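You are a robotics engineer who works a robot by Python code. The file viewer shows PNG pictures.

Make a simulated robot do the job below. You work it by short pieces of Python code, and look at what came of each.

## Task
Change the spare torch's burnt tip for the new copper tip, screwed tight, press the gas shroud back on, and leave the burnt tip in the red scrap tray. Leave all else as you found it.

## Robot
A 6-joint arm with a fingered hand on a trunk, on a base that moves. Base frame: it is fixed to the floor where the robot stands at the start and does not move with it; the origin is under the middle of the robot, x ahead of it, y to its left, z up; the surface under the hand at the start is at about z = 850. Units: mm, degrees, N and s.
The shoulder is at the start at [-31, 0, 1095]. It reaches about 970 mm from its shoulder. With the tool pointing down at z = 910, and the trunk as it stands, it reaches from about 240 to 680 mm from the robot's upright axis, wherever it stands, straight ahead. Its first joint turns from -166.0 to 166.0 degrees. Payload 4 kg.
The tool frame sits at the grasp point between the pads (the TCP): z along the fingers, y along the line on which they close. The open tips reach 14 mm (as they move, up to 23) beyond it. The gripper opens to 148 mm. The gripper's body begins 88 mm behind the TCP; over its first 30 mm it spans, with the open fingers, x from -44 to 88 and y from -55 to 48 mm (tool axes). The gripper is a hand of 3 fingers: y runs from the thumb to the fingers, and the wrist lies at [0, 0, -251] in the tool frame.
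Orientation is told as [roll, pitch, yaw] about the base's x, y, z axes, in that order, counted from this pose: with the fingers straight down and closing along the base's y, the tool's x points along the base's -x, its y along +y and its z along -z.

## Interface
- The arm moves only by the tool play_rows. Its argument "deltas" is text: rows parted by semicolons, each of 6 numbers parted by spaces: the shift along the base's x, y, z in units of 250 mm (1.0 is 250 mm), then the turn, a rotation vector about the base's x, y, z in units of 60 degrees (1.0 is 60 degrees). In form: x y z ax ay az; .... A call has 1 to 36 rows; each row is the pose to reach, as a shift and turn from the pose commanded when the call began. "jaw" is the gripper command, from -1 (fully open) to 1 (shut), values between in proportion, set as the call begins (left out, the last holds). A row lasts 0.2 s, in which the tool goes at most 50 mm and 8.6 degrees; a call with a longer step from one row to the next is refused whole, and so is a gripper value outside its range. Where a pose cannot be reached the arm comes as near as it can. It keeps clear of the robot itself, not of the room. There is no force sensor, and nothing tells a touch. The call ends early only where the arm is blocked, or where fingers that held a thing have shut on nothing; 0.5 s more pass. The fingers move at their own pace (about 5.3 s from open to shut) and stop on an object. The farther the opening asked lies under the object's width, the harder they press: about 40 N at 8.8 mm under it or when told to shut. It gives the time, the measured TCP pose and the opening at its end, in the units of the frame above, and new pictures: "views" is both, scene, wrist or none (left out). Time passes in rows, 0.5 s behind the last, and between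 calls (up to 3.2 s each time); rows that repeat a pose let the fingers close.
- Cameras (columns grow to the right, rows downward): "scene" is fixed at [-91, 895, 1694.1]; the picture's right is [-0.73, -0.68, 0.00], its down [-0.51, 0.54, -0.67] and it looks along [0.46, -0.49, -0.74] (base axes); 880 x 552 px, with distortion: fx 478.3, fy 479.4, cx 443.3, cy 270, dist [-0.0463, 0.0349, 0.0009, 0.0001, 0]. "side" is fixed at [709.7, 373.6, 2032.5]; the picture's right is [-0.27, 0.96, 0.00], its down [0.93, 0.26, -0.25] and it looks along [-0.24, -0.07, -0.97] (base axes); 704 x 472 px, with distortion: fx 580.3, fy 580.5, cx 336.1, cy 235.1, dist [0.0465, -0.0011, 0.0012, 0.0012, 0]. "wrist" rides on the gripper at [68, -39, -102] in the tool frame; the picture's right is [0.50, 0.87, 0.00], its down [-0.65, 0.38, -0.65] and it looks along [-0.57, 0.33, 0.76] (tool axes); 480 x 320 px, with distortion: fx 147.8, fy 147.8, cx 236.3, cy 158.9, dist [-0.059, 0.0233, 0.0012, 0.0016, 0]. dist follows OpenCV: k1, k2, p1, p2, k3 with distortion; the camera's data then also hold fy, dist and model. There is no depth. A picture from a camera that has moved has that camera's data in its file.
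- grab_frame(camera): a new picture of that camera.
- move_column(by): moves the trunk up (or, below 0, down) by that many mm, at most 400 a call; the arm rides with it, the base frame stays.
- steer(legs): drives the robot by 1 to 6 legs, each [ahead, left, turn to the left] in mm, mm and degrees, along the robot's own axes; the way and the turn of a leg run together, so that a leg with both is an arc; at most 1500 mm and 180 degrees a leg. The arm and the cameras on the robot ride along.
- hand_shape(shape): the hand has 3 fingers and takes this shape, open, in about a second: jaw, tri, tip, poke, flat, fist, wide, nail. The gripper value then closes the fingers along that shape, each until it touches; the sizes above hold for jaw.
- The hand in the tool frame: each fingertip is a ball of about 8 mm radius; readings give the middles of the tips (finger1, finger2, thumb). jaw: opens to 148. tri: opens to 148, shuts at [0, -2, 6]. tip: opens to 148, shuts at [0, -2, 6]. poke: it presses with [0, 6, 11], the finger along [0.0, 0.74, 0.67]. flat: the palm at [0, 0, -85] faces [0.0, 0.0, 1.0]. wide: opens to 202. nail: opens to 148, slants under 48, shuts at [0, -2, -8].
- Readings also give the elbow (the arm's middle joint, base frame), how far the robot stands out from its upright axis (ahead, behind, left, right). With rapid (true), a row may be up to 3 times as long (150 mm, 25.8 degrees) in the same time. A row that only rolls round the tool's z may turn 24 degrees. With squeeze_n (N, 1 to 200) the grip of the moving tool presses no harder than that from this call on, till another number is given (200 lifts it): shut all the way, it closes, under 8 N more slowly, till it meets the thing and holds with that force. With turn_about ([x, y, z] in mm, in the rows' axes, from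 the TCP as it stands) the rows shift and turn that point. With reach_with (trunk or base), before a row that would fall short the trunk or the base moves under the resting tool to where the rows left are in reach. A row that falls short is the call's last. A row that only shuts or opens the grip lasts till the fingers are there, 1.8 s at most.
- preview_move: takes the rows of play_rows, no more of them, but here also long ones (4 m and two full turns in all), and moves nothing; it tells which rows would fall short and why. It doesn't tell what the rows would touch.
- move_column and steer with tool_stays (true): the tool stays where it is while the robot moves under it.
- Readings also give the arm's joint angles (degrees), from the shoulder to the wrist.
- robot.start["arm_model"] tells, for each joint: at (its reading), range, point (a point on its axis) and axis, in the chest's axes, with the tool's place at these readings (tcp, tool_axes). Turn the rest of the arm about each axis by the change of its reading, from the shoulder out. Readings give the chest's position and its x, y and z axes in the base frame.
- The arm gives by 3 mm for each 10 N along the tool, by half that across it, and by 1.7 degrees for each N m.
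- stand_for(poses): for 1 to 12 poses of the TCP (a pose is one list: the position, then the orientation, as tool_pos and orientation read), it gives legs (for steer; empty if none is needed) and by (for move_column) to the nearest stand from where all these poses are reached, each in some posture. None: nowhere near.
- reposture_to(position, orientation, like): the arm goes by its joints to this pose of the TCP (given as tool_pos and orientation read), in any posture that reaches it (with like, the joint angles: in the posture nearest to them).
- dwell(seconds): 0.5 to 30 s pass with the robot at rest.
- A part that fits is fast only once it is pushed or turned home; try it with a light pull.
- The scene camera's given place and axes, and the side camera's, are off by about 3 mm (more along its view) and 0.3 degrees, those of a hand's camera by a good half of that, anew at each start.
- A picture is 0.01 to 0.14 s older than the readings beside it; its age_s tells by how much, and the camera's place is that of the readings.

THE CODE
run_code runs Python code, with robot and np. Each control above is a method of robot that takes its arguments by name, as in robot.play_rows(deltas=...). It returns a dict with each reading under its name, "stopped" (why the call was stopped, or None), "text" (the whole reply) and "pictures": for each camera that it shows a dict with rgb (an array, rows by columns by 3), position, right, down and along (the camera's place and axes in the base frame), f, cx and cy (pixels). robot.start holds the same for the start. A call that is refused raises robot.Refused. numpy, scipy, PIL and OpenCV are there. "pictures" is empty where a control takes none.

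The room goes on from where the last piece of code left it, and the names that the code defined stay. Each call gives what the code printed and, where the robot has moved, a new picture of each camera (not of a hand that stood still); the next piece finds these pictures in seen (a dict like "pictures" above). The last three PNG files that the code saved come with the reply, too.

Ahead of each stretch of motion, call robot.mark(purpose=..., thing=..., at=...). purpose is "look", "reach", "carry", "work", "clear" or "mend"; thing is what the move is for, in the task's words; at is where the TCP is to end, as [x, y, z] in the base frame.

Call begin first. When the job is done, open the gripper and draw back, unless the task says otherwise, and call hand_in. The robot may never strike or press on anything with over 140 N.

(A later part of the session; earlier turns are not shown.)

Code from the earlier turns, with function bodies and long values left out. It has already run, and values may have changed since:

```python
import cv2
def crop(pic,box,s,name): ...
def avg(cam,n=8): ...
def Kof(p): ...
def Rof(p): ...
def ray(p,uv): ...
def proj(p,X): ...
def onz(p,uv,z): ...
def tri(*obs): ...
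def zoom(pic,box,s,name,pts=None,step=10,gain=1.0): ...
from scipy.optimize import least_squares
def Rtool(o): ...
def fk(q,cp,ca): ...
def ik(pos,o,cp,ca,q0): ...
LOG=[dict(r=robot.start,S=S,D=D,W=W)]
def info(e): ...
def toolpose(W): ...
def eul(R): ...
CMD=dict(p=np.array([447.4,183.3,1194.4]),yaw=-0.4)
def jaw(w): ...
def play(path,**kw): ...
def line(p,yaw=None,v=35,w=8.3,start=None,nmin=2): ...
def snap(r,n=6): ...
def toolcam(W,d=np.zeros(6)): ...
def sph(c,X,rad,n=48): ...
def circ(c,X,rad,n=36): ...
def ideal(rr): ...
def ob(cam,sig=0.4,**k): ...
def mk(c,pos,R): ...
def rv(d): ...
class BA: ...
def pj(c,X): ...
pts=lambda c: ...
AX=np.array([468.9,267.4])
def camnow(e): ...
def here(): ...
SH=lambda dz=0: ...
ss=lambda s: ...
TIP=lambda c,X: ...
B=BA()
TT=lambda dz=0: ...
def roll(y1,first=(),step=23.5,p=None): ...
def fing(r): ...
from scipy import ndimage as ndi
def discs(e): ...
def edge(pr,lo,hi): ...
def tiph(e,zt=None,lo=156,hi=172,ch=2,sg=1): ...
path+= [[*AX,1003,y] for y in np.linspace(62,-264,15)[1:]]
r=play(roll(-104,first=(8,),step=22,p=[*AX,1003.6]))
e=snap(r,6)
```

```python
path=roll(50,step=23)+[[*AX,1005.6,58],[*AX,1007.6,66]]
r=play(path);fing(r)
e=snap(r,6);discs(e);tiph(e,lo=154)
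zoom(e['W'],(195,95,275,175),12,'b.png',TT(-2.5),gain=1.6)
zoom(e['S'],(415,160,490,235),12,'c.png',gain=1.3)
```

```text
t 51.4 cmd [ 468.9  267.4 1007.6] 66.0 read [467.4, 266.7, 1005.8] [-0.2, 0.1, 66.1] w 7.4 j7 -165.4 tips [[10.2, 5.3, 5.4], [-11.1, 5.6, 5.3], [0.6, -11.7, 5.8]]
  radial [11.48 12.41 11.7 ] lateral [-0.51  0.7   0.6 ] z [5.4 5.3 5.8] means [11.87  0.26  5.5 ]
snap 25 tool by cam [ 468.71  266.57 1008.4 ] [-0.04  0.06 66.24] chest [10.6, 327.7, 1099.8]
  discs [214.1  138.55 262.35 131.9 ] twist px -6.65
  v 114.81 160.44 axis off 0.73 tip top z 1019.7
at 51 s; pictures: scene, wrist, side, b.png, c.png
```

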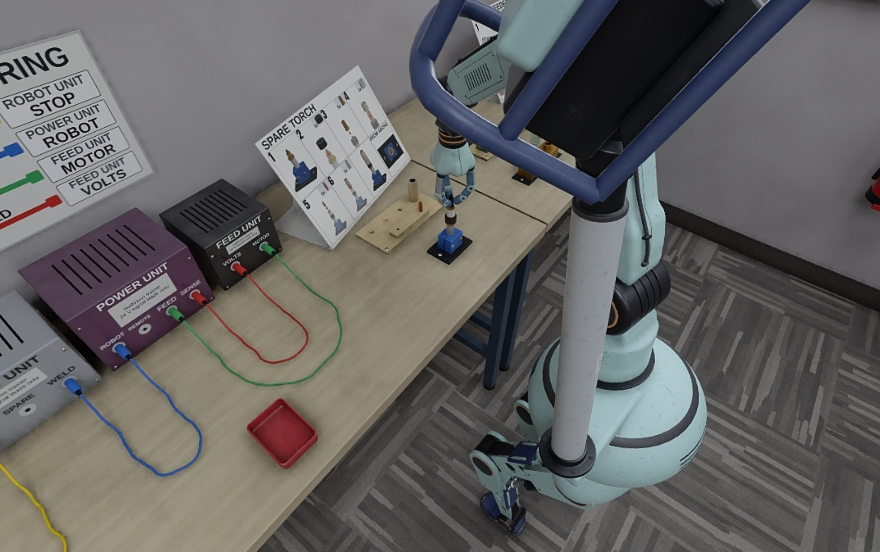

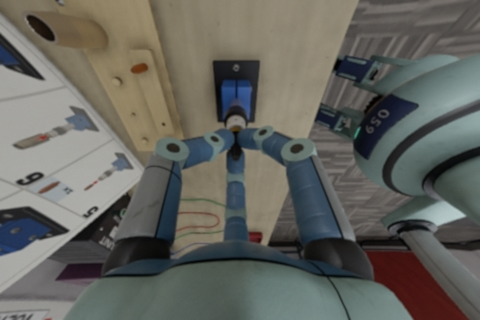

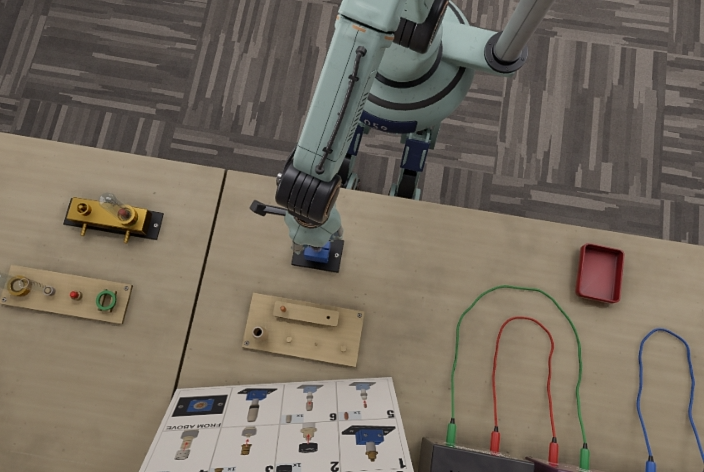

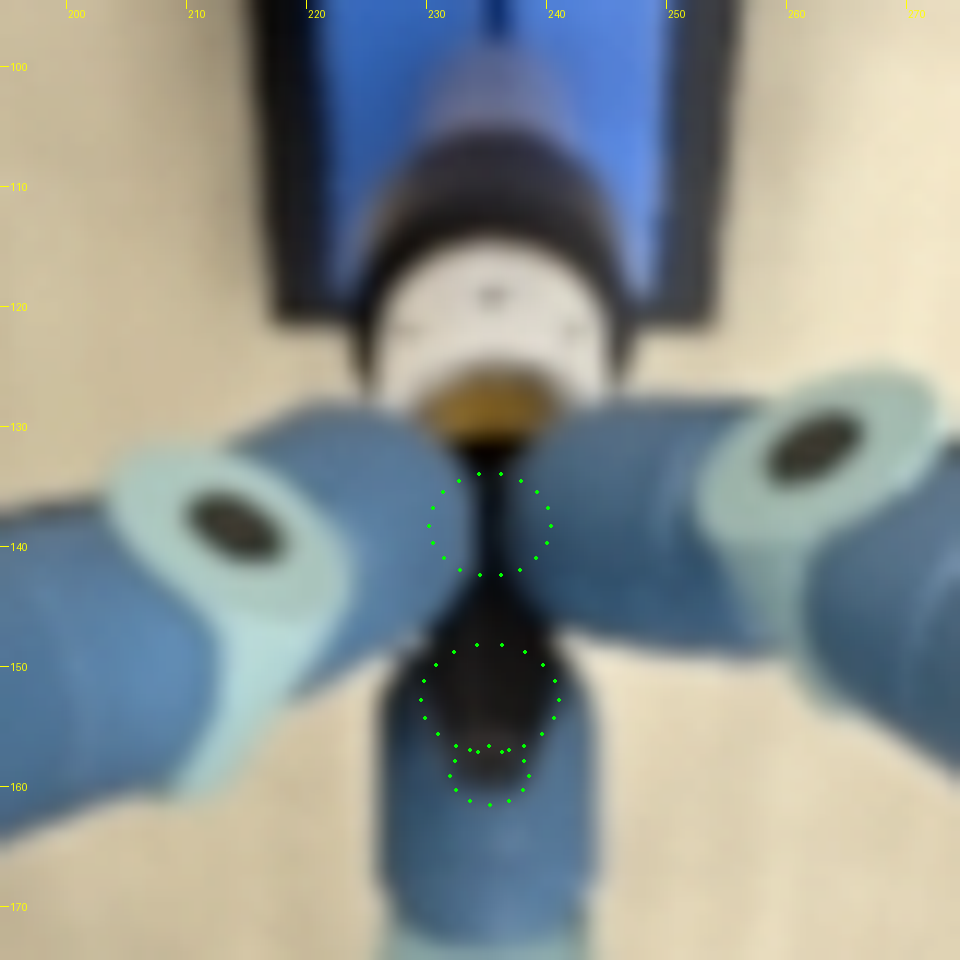

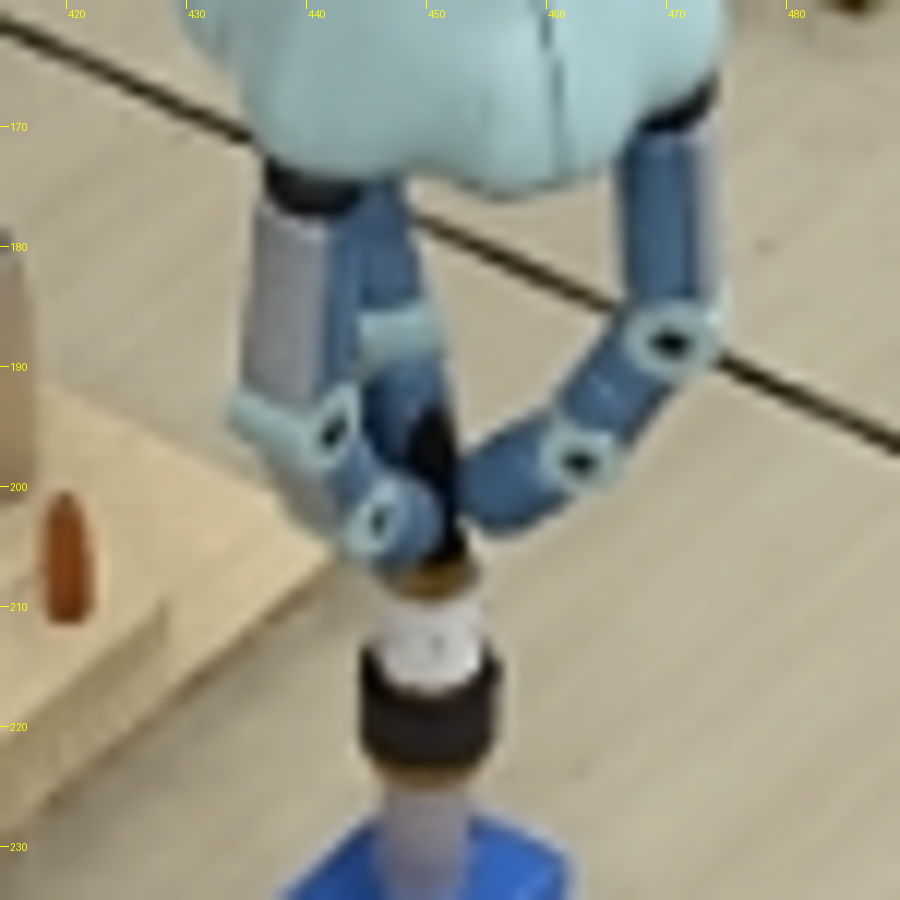

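```python
def unscrew(z):
    path=[[*AX,z+1.5,66],[*AX,z,62]]+[[*AX,z,y] for y in np.linspace(62,-264,15)[1:]]
    r=play(path,jaw=jaw(22))
    e=snap(r,6);tiph(e,lo=157)
    zoom(e['W'],(195,95,275,175),12,'a.png',TT(-2.5),gain=1.6)
    r=play(here(),jaw=1,squeeze_n=5);fing(r)
    r=play(roll(50,first=(8,),step=23.8,p=[*AX,z+.6])+[[*AX,z+2.6,58],[*AX,z+4.6,66]]);fing(r)
    e=snap(r,6);discs(e);tiph(e,lo=155)
    zoom(e['W'],(195,95,275,175),12,'b.png',TT(-2.5),gain=1.6)
    zoom(e['S'],(415,160,490,235),12,'c.png',gain=1.3)
    return r,e
r,e=unscrew(1003.6)
```

```text
t 55.2 cmd [ 468.9  267.4 1003.6] -264.0 read [467.9, 266.7, 1003.0] [-0.1, 0.0, 96.0] w 23.1 j7 164.4 tips [[15.6, 9.5, 6.7], [-15.7, 9.3, 4.3], [0.1, -19.3, 6.1]]
snap 26 tool by cam [ 468.48  266.74 1005.42] [ 0.03 -0.08 96.05] chest [10.6, 327.7, 1099.8]
  v 115.24 162.14 axis off -0.59 tip top z 1019.22
t 56.3 cmd [ 468.9  267.4 1003.6] -264.0 read [468.2, 266.7, 1003.0] [-0.1, 0.0, 96.0] w 6.0 j7 164.5 tips [[9.0, 4.5, 6.1], [-10.8, 5.6, 6.6], [0.2, -10.8, 5.7]]
  radial [10.04 12.15 10.8 ] lateral [-0.6   0.55  0.2 ] z [6.1 6.6 5.7] means [11.    0.05  6.13]
t 60.0 cmd [ 468.9  267.4 1008.2] 66.0 read [466.2, 267.6, 1006.3] [0.2, 0.0, 66.2] w 5.9 j7 -165.7 tips [[9.0, 4.5, 6.1], [-10.8, 5.6, 6.6], [0.2, -10.8, 5.7]]
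  radial [10.04 12.15 10.8 ] lateral [-0.6   0.55  0.2 ] z [6.1 6.6 5.7] means [11.    0.05  6.13]
snap 27 tool by cam [ 469.03  265.92 1007.42] [ 0.2   0.01 66.18] chest [10.9, 327.6, 1099.8]
  discs [214.92 138.62 262.04 132.18] twist px -6.44
  v 114.29 160.7 axis off 0.41 tip top z 1020.98
at 60 s; pictures: scene, wrist, side, a.png, b.png, c.png
```

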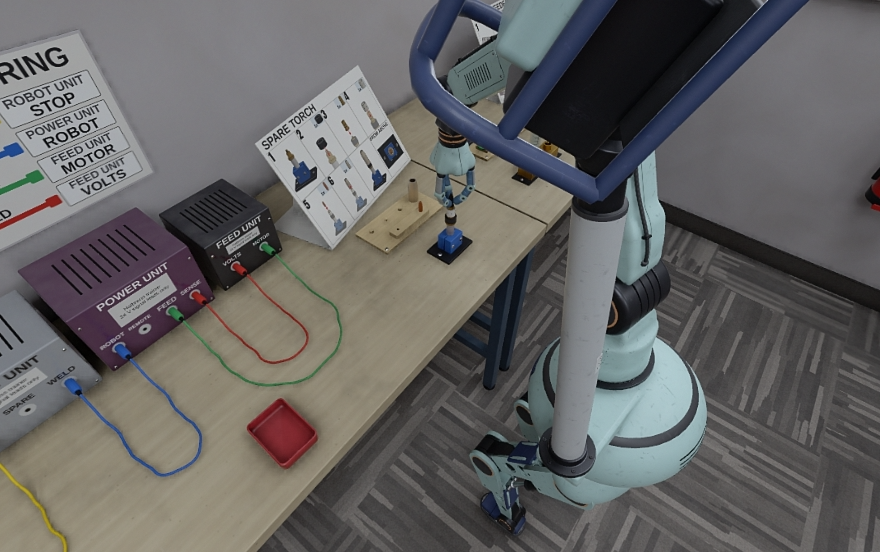

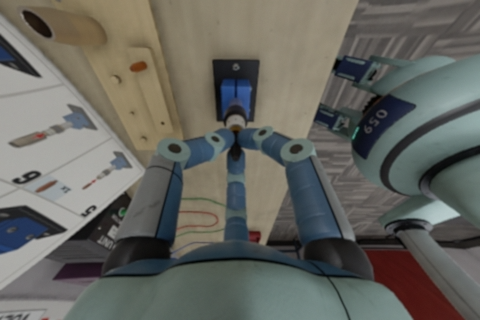

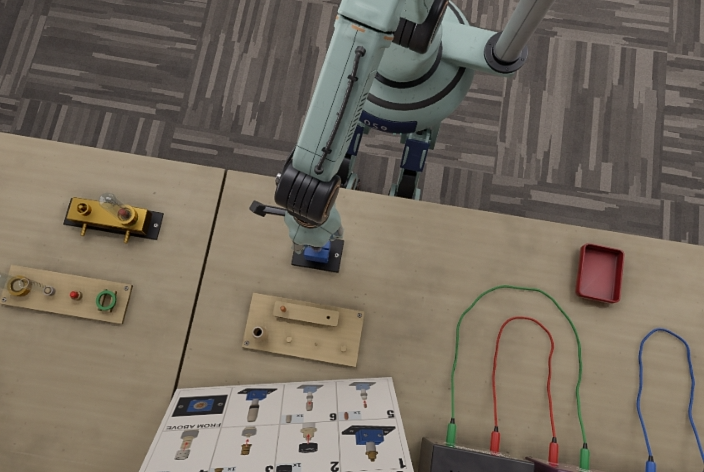

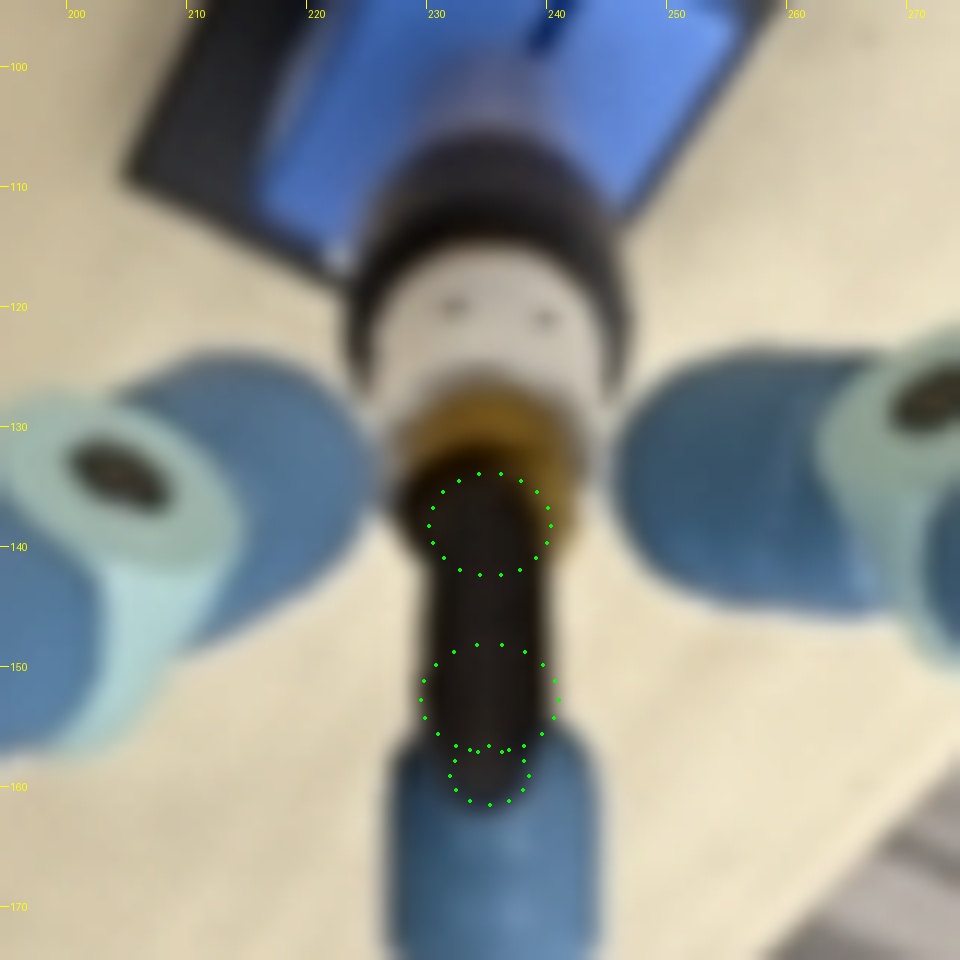

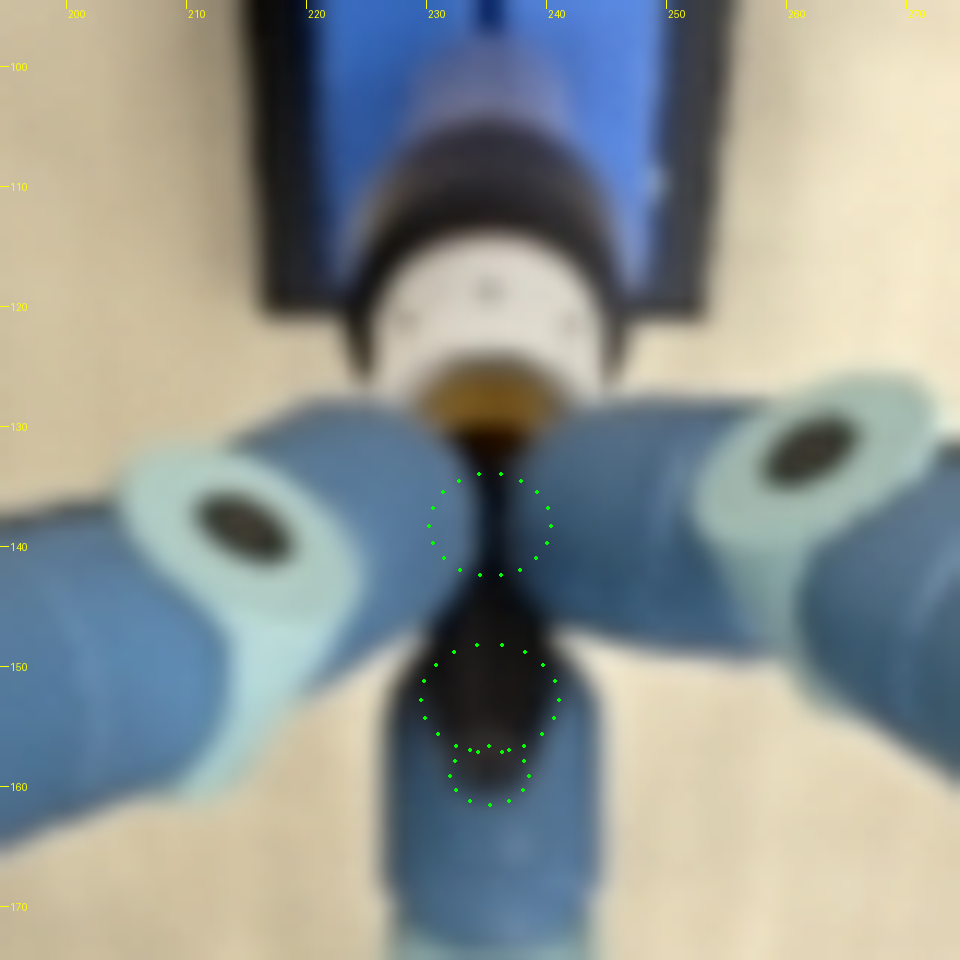

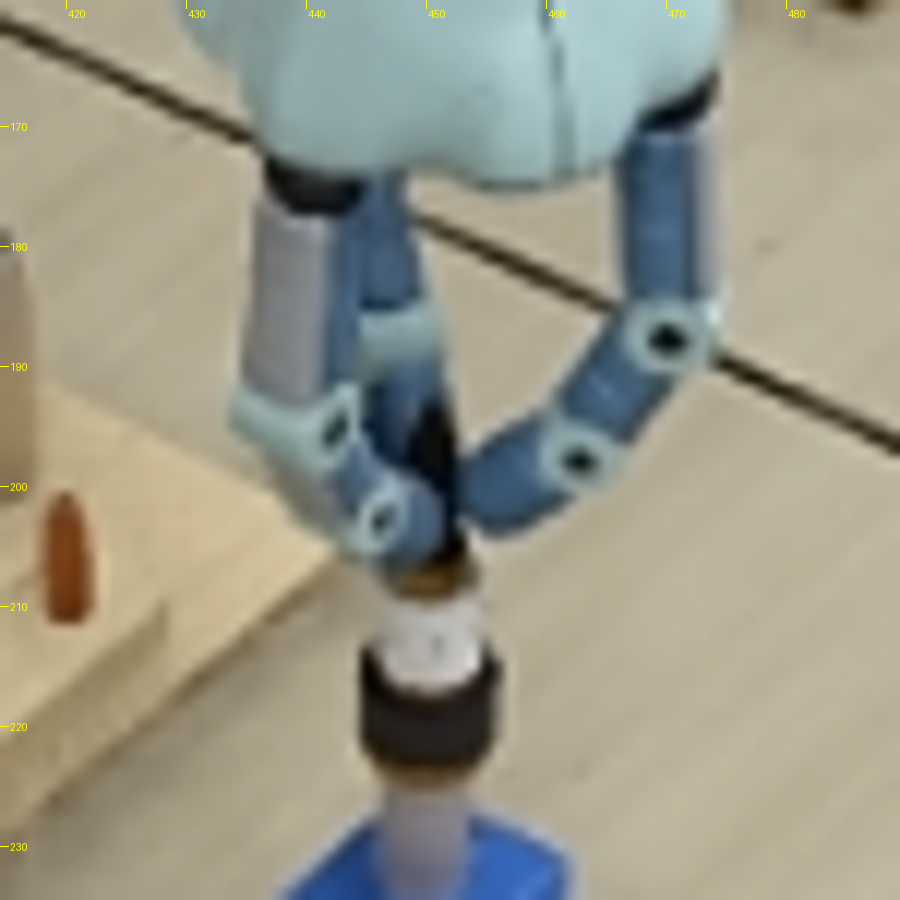

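```python
r,e=unscrew(1004.4)
```

```text
t 63.7 cmd [ 468.9  267.4 1004.4] -264.0 read [468.8, 267.8, 1004.2] [0.0, -0.1, 95.6] w 23.9 j7 164.6 tips [[17.1, 9.2, 6.7], [-16.0, 10.2, 6.2], [0.3, -19.0, 4.8]]
snap 28 tool by cam [ 468.12  267.06 1006.26] [-0.1  -0.19 95.92] chest [10.5, 327.8, 1099.8]
  v 114.48 161.72 axis off -1.09 tip top z 1020.08
t 65.1 cmd [ 468.9  267.4 1004.4] -264.0 read [468.7, 268.1, 1003.8] [0.0, 0.0, 96.0] w 6.1 j7 164.4 tips [[8.9, 5.5, 6.4], [-10.4, 5.7, 5.9], [0.0, -12.0, 6.1]]
  radial [10.46 11.86 12.  ] lateral [0.31 0.26 0.  ] z [6.4 5.9 6.1] means [11.44  0.19  6.13]
t 68.7 cmd [ 468.9  267.4 1009. ] 66.0 read [469.2, 268.0, 1006.9] [0.1, 0.0, 66.0] w 6.6 j7 -165.5 tips [[8.9, 5.5, 6.4], [-11.0, 6.0, 7.2], [0.0, -10.9, 5.7]]
  radial [10.46 12.53 10.9 ] lateral [0.31 0.3  0.  ] z [6.4 7.2 5.7] means [11.29  0.21  6.43]
snap 29 tool by cam [ 468.93  265.48 1008.65] [ 0.21 -0.01 66.1 ] chest [10.7, 327.9, 1099.8]
  discs [214.07 138.58 263.12 133.7 ] twist px -4.89
  v 114.38 161.42 axis off 0.87 tip top z 1022.15
at 69 s; pictures: scene, wrist, side, a.png, b.png, c.png
```

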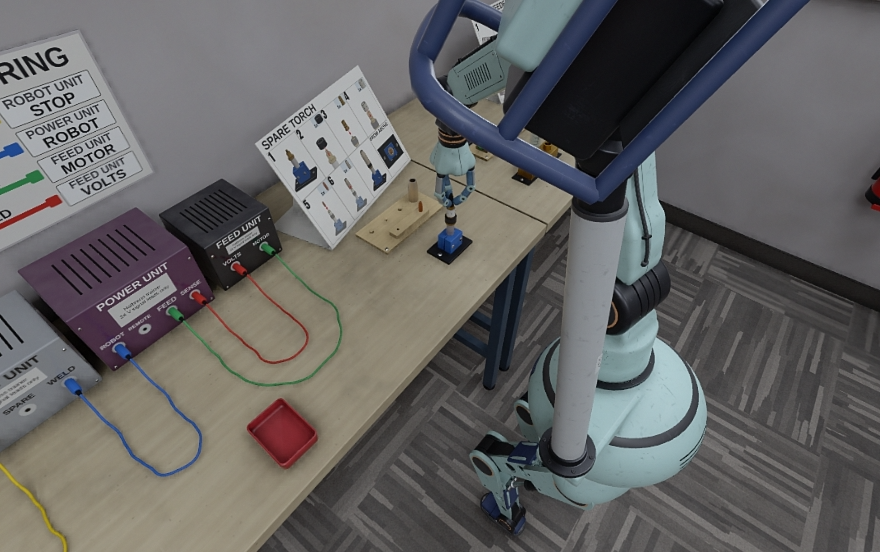

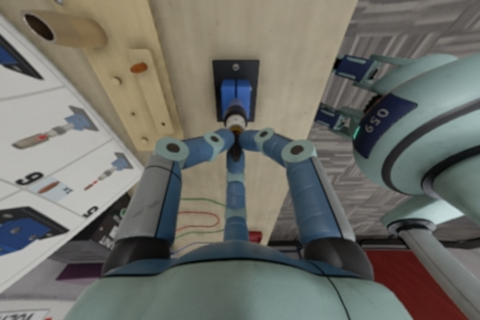

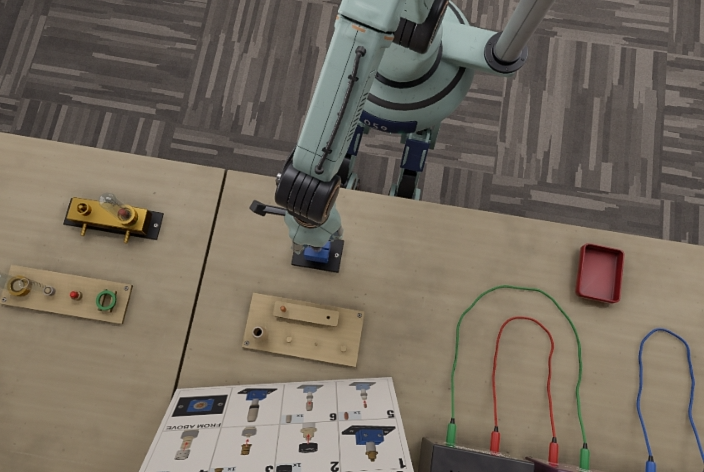

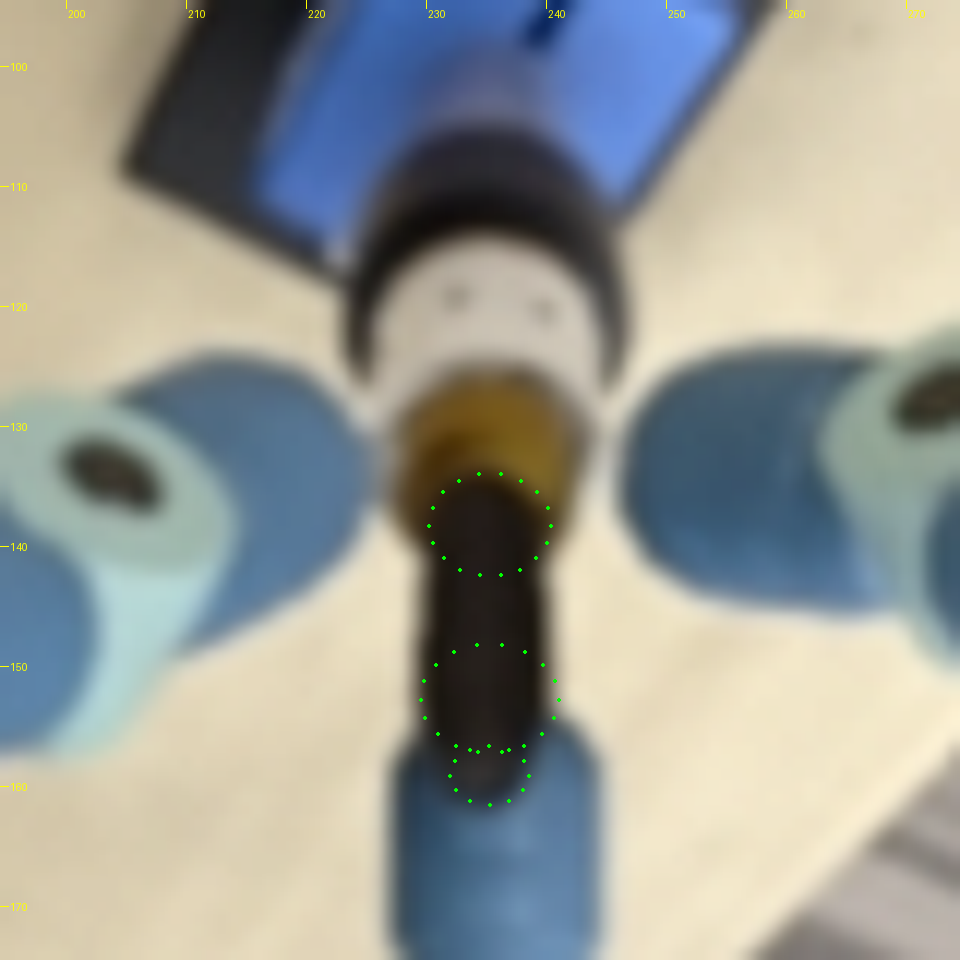

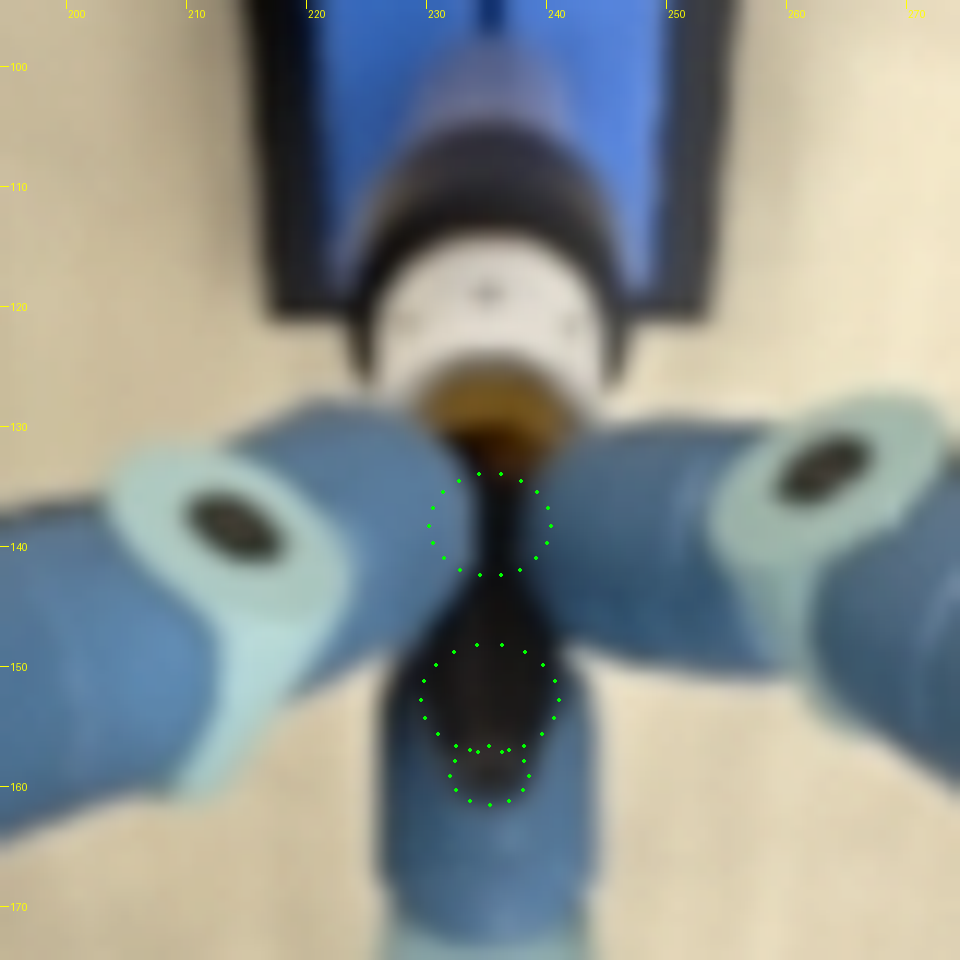

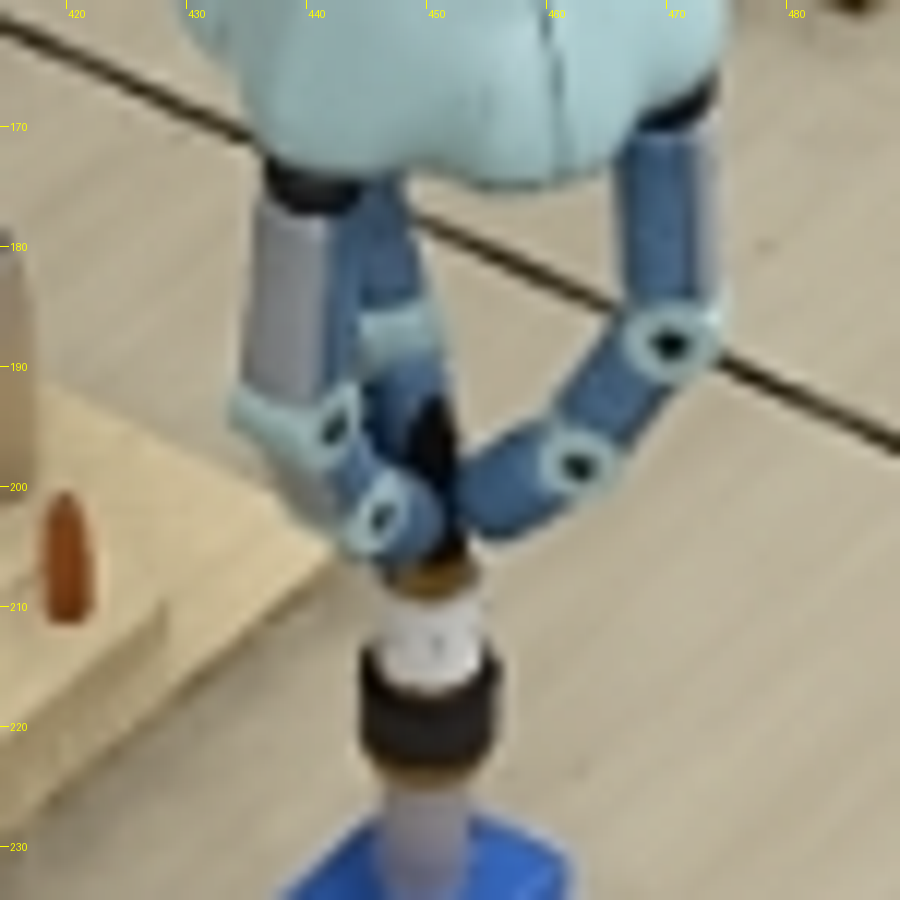

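```python
def gray(p): return cv2.cvtColor(p['rgb'],cv2.COLOR_RGB2GRAY).astype(np.float32)
def shift(pa,pb,box):
    a=gray(pa)[box[1]:box[3],box[0]:box[2]];b=gray(pb)
    M=np.array([[1,0,box[0]],[0,1,box[1]]],np.float32)
    cc,M=cv2.findTransformECC(a,b,M,cv2.MOTION_TRANSLATION,(3,100,1e-6),None,1);return M[:,2]-box[:2]
k=(proj(B.C['S'],[[*AX,1101]])-proj(B.C['S'],[[*AX,1100]]))[0];print(k)
ref=LOG[13];cref=camnow(ref)
uvs=[(214,60),(259,60),(237,68),(218,120),(254,120),(118,80),(131,115),(164,122),(144,138),(178,139),(30,20),(104,42),(150,48),(140,66),(345,38)]
zs=[856.5,856.5,859.5,856.5,856.5,862,862,871,862,860,922,860,871,885,852]
for i in (22,25,27,29):
    e_=LOG[i];Xs=[];ds=[]
    for uv,z in zip(uvs,zs):
        if uv in [(144,138),(178,139),(345,38),(218,120),(254,120)]: continue
        try: d=shift(ref['W'],e_['W'],(uv[0]-8,uv[1]-8,uv[0]+9,uv[1]+9))
        except Exception as ex: continue
        Xs.append(onz(cref,uv,z));ds.append(np.array(uv)+d)
    f=lambda x:(proj(mk(cref,cref['position']+x[:3]+(rv(x[3:])-np.eye(3))@(cref['position']-[*AX,1007]),Rof(cref)@rv(x[3:]).T),Xs)-ds).ravel()
    s=least_squares(f,np.zeros(6),loss='soft_l1',f_scale=.2,diff_step=None)
    print(i,'cmd dz',round(e_['cmd'][2]-1007,1),'scene dz',(shift(ref['S'],e_['S'],(428,150,478,178))[1]/k[1]).round(2),'wrist',s.x,np.abs(s.fun).mean().round(2))
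```

```text
[ 0.01 -0.4 ]
22 cmd dz -1.0 scene dz -1.29 wrist [-0.48  0.16 -2.3   0.01  0.11  0.12] 0.06
25 cmd dz 0.6 scene dz -0.26 wrist [ 0.19 -0.57 -0.08 -0.12  0.25 -0.32] 0.08
27 cmd dz 1.2 scene dz 0.33 wrist [-0.59 -0.17 -0.07  0.14  0.27  0.13] 0.06
29 cmd dz 2.0 scene dz 0.26 wrist [ 0.24 -0.35  0.37  0.06  0.45 -0.35] 0.06
at 69 s; pictures: none, as the robot has not moved
```

```python
def held(e): print('  cmd dz',round(e['cmd'][2]-1007,1),'scene dz',(shift(LOG[13]['S'],e['S'],(428,150,478,178))[1]/-0.4).round(2))
r,e=unscrew(1005.3);held(e)
```

```text
t 72.4 cmd [ 468.9  267.4 1005.3] -264.0 read [467.1, 267.8, 1006.0] [-0.2, 0.0, 95.7] w 21.8 j7 164.9 tips [[16.0, 10.0, 6.0], [-15.4, 10.1, 6.0], [-0.1, -19.3, 6.6]]
snap 30 tool by cam [ 469.08  267.89 1007.38] [-0.18  0.   95.85] chest [10.6, 327.7, 1099.8]
  v 114.04 161.42 axis off -1.18 tip top z 1020.72
t 73.7 cmd [ 468.9  267.4 1005.3] -264.0 read [467.1, 267.8, 1005.6] [-0.2, 0.1, 95.9] w 5.5 j7 164.8 tips [[9.1, 4.9, 6.4], [-9.0, 6.4, 5.9], [-0.1, -11.2, 6.0]]
  radial [10.33 10.99 11.2 ] lateral [-0.31 -1.04 -0.1 ] z [6.4 5.9 6. ] means [10.84 -0.48  6.1 ]
t 77.4 cmd [ 468.9  267.4 1009.9] 66.0 read [468.3, 266.3, 1007.1] [-0.1, 0.1, 66.1] w 6.2 j7 -165.5 tips [[9.1, 4.9, 6.4], [-9.0, 6.4, 5.9], [-0.1, -11.2, 6.0]]
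  radial [10.33 10.99 11.2 ] lateral [-0.31 -1.04 -0.1 ] z [6.4 5.9 6. ] means [10.84 -0.48  6.1 ]
snap 31 tool by cam [ 468.16  266.18 1009.02] [ 0.08  0.11 66.17] chest [10.7, 327.8, 1099.8]
  discs [214.12 138.48 262.02 132.66] twist px -5.82
  v 113.92 161.24 axis off 0.73 tip top z 1022.98
  cmd dz 2.9 scene dz 1.06
at 77 s; pictures: scene, wrist, side, a.png, b.png, c.png
```

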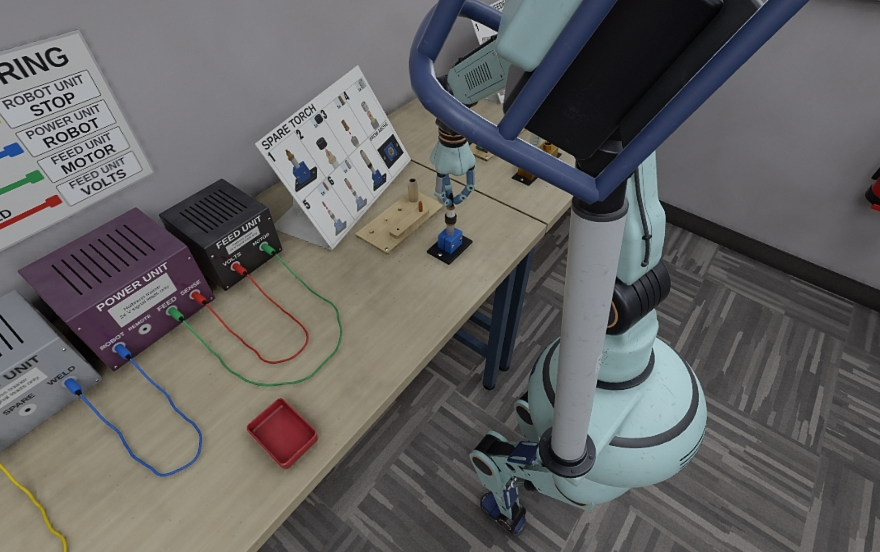

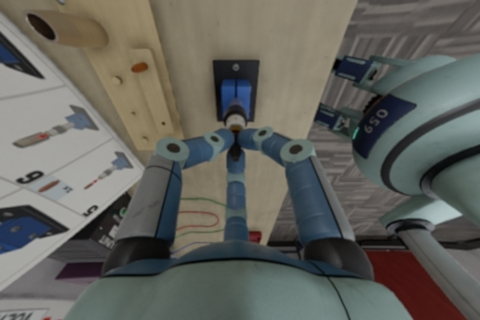

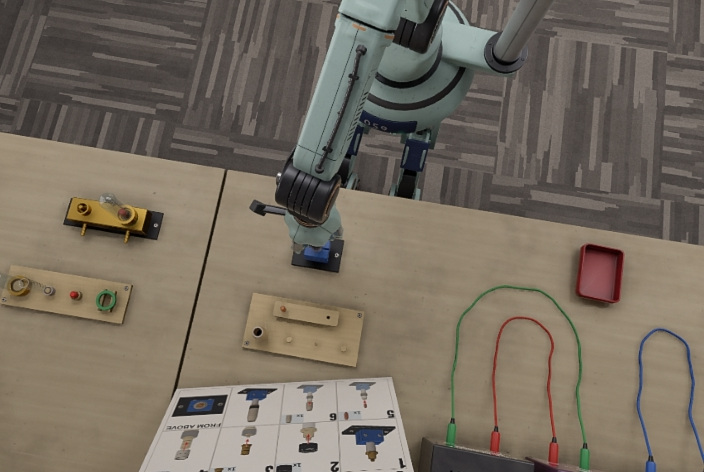

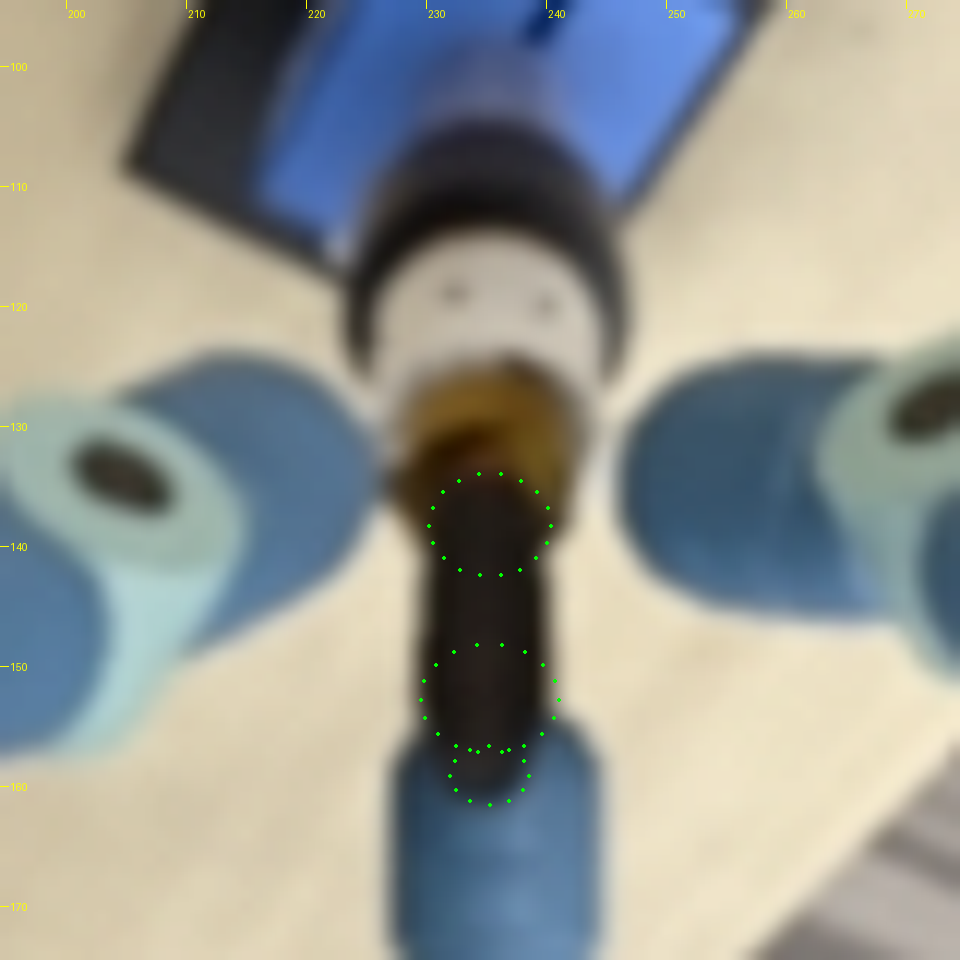

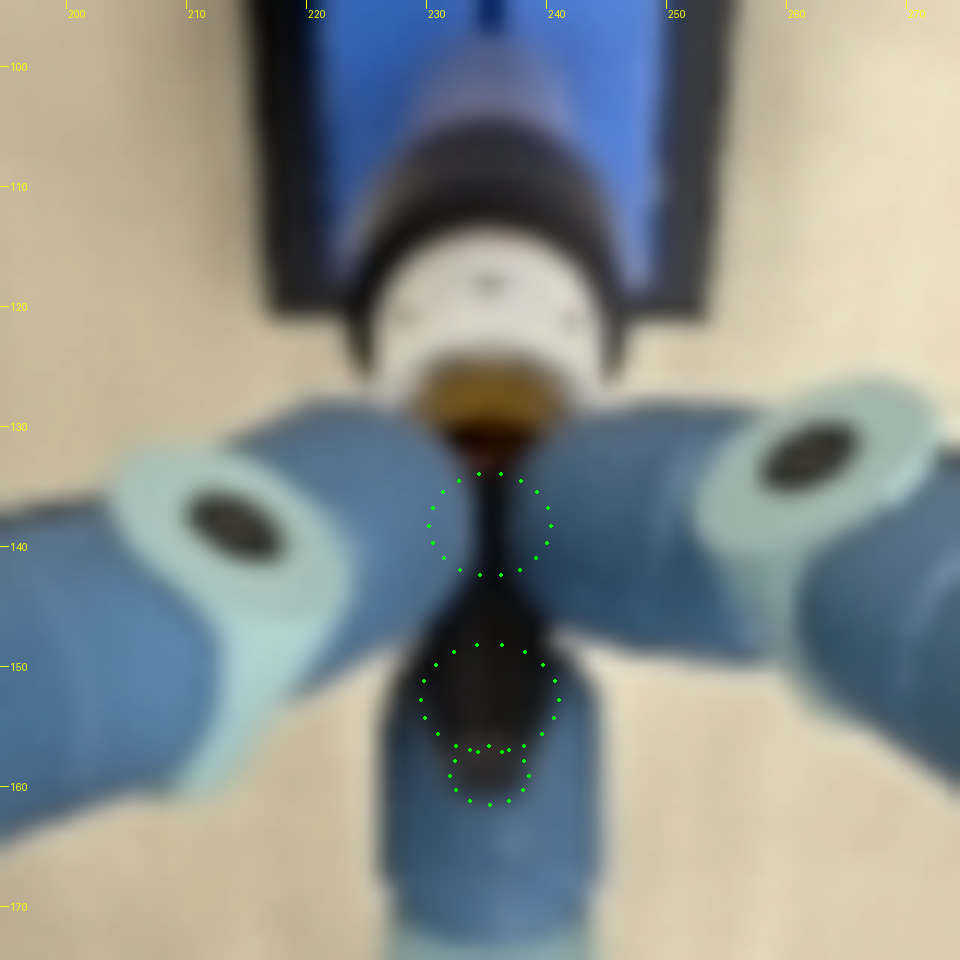

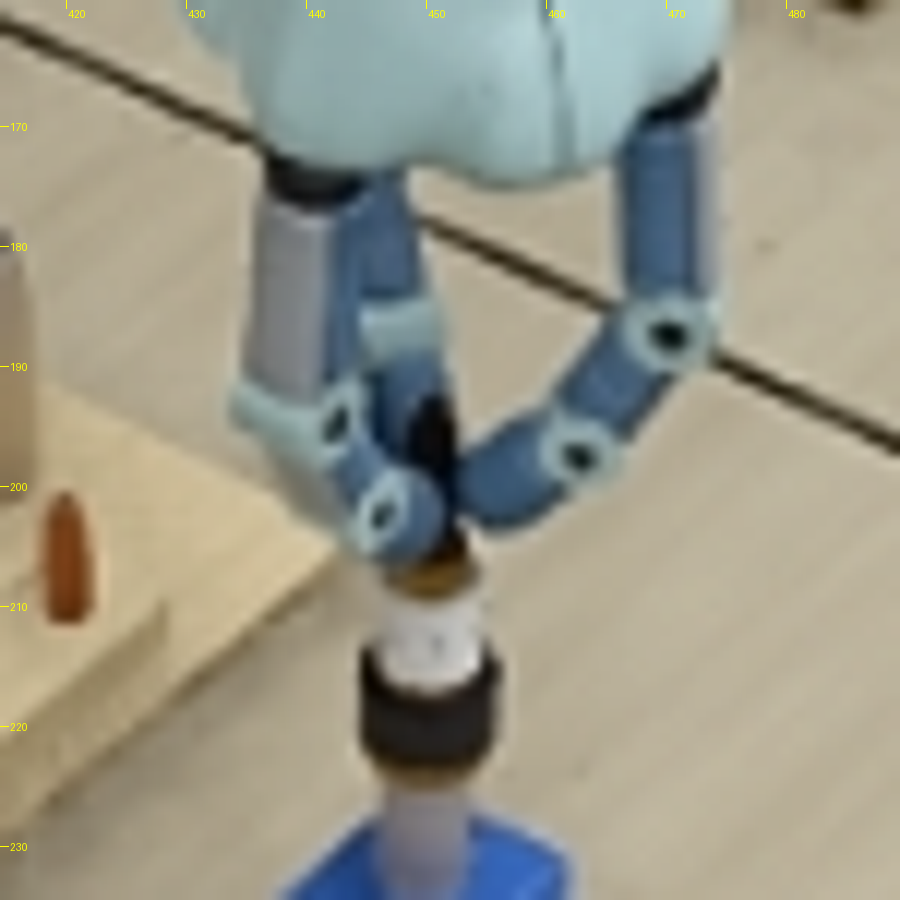

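```python
r=play([[*AX,1011.5,66],[*AX,1013,66]]);fing(r)
e=snap(r,6);discs(e);tiph(e,lo=154);held(e)
zoom(e['W'],(195,95,275,175),12,'b.png',TT(-2.5),gain=1.6)
```

```text
t 78.0 cmd [ 468.9  267.4 1013. ] 66.0 read [467.2, 267.2, 1011.0] [-0.1, 0.0, 66.0] w 6.2 j7 -165.4 tips [[9.1, 4.9, 6.4], [-9.0, 6.4, 5.9], [-0.1, -11.2, 6.0]]
  radial [10.33 10.99 11.2 ] lateral [-0.31 -1.04 -0.1 ] z [6.4 5.9 6. ] means [10.84 -0.48  6.1 ]
snap 32 tool by cam [ 467.7   267.61 1010.31] [ 0.09  0.04 66.1 ] chest [10.6, 327.7, 1099.8]
  discs [214.2  138.5  261.96 132.51] twist px -5.99
  v 112.95 159.14 axis off 0.98 tip top z 1023.2
  cmd dz 6.0 scene dz 3.26
at 78 s; pictures: scene, wrist, side, b.png
```

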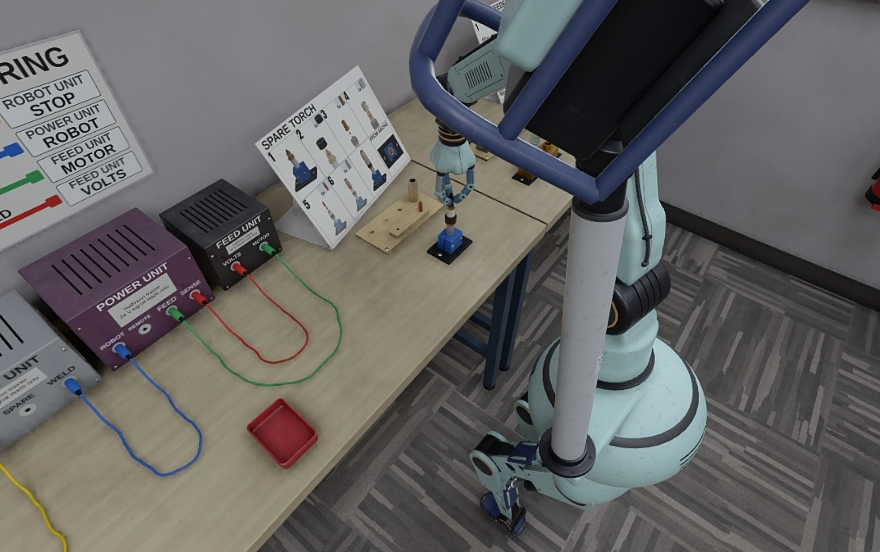

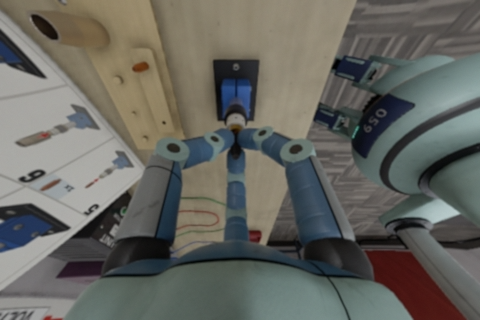

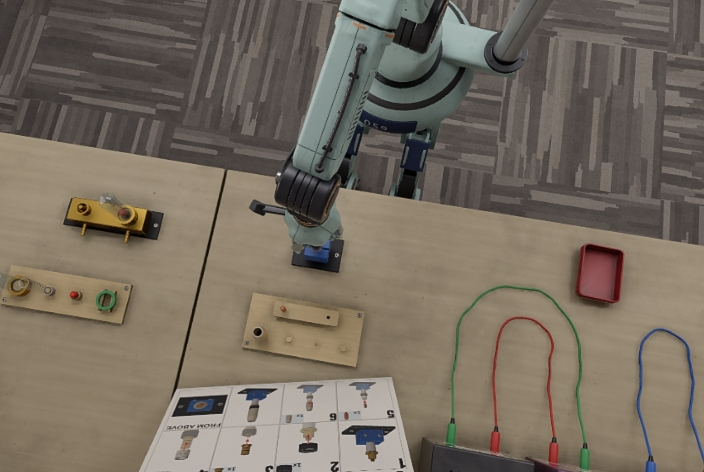

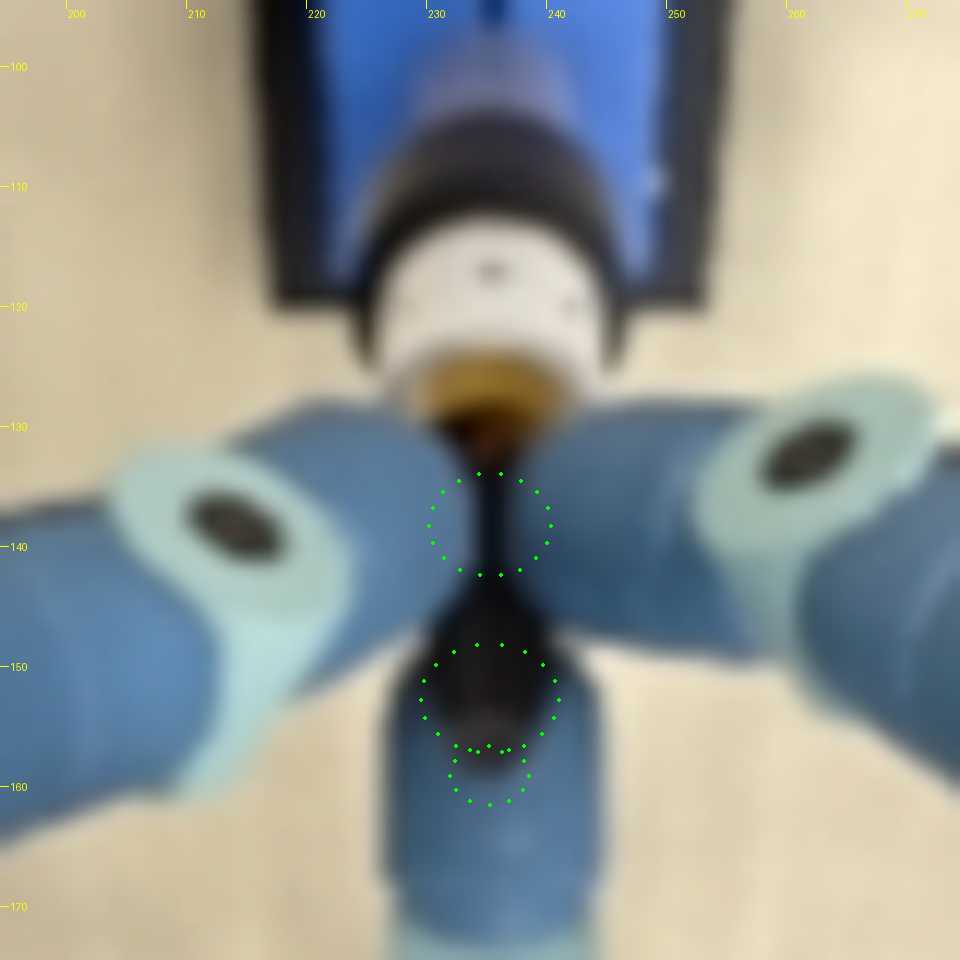

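```python
def unscrew(z):
    z0=CMD['p'][2]
    path=[[*AX,z0-1,66],[*AX,z,62]]+[[*AX,z,y] for y in np.linspace(62,-264,15)[1:]]
    r=play(path,jaw=jaw(22))
    e=snap(r,6);tiph(e,lo=157)
    zoom(e['W'],(195,95,275,175),12,'a.png',TT(-2.5),gain=1.6)
    r=play(here(),jaw=1,squeeze_n=5);fing(r)
    r=play(roll(50,first=(8,),step=23.8,p=[*AX,z+.8])+[[*AX,z+3.4,58],[*AX,z+6,66]]);fing(r)
    e=snap(r,6);discs(e);tiph(e,lo=155);held(e)
    zoom(e['W'],(195,95,275,175),12,'b.png',TT(-2.5),gain=1.6)
    return r,e
r,e=unscrew(1006)
```

```text
t 82.3 cmd [ 468.9  267.4 1006. ] -264.0 read [467.3, 266.6, 1006.9] [0.0, -0.2, 95.9] w 22.4 j7 164.3 tips [[17.6, 8.9, 5.5], [-15.9, 10.5, 5.8], [0.2, -18.6, 5.8]]
snap 33 tool by cam [ 468.21  267.24 1007.13] [ 0.08 -0.31 96.16] chest [10.5, 327.8, 1099.8]
  v 113.86 161.86 axis off -1.07 tip top z 1021.82
t 83.6 cmd [ 468.9  267.4 1006. ] -264.0 read [467.6, 266.6, 1006.6] [0.0, 0.0, 96.1] w 6.0 j7 164.1 tips [[9.1, 5.4, 5.9], [-8.6, 6.0, 5.9], [0.3, -10.8, 6.2]]
  radial [10.58 10.45 10.8 ] lateral [ 0.13 -0.9   0.3 ] z [5.9 5.9 6.2] means [10.61 -0.16  6.  ]
t 87.2 cmd [ 468.9  267.4 1012. ] 66.0 read [469.2, 267.0, 1011.9] [0.0, 0.0, 66.0] w 6.5 j7 -165.5 tips [[9.1, 5.4, 5.9], [-8.6, 6.0, 5.9], [0.3, -10.8, 6.2]]
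  radial [10.58 10.45 10.8 ] lateral [ 0.13 -0.9   0.3 ] z [5.9 5.9 6.2] means [10.61 -0.16  6.  ]
snap 34 tool by cam [ 468.75  267.56 1013.63] [-0.06 -0.06 66.14] chest [10.5, 327.8, 1099.8]
  discs [214.36 138.58 261.89 132.71] twist px -5.87
  v 112.16 162.56 axis off -0.37 tip top z 1027.88
  cmd dz 5.0 scene dz 5.34
at 87 s; pictures: scene, wrist, side, a.png, b.png
```

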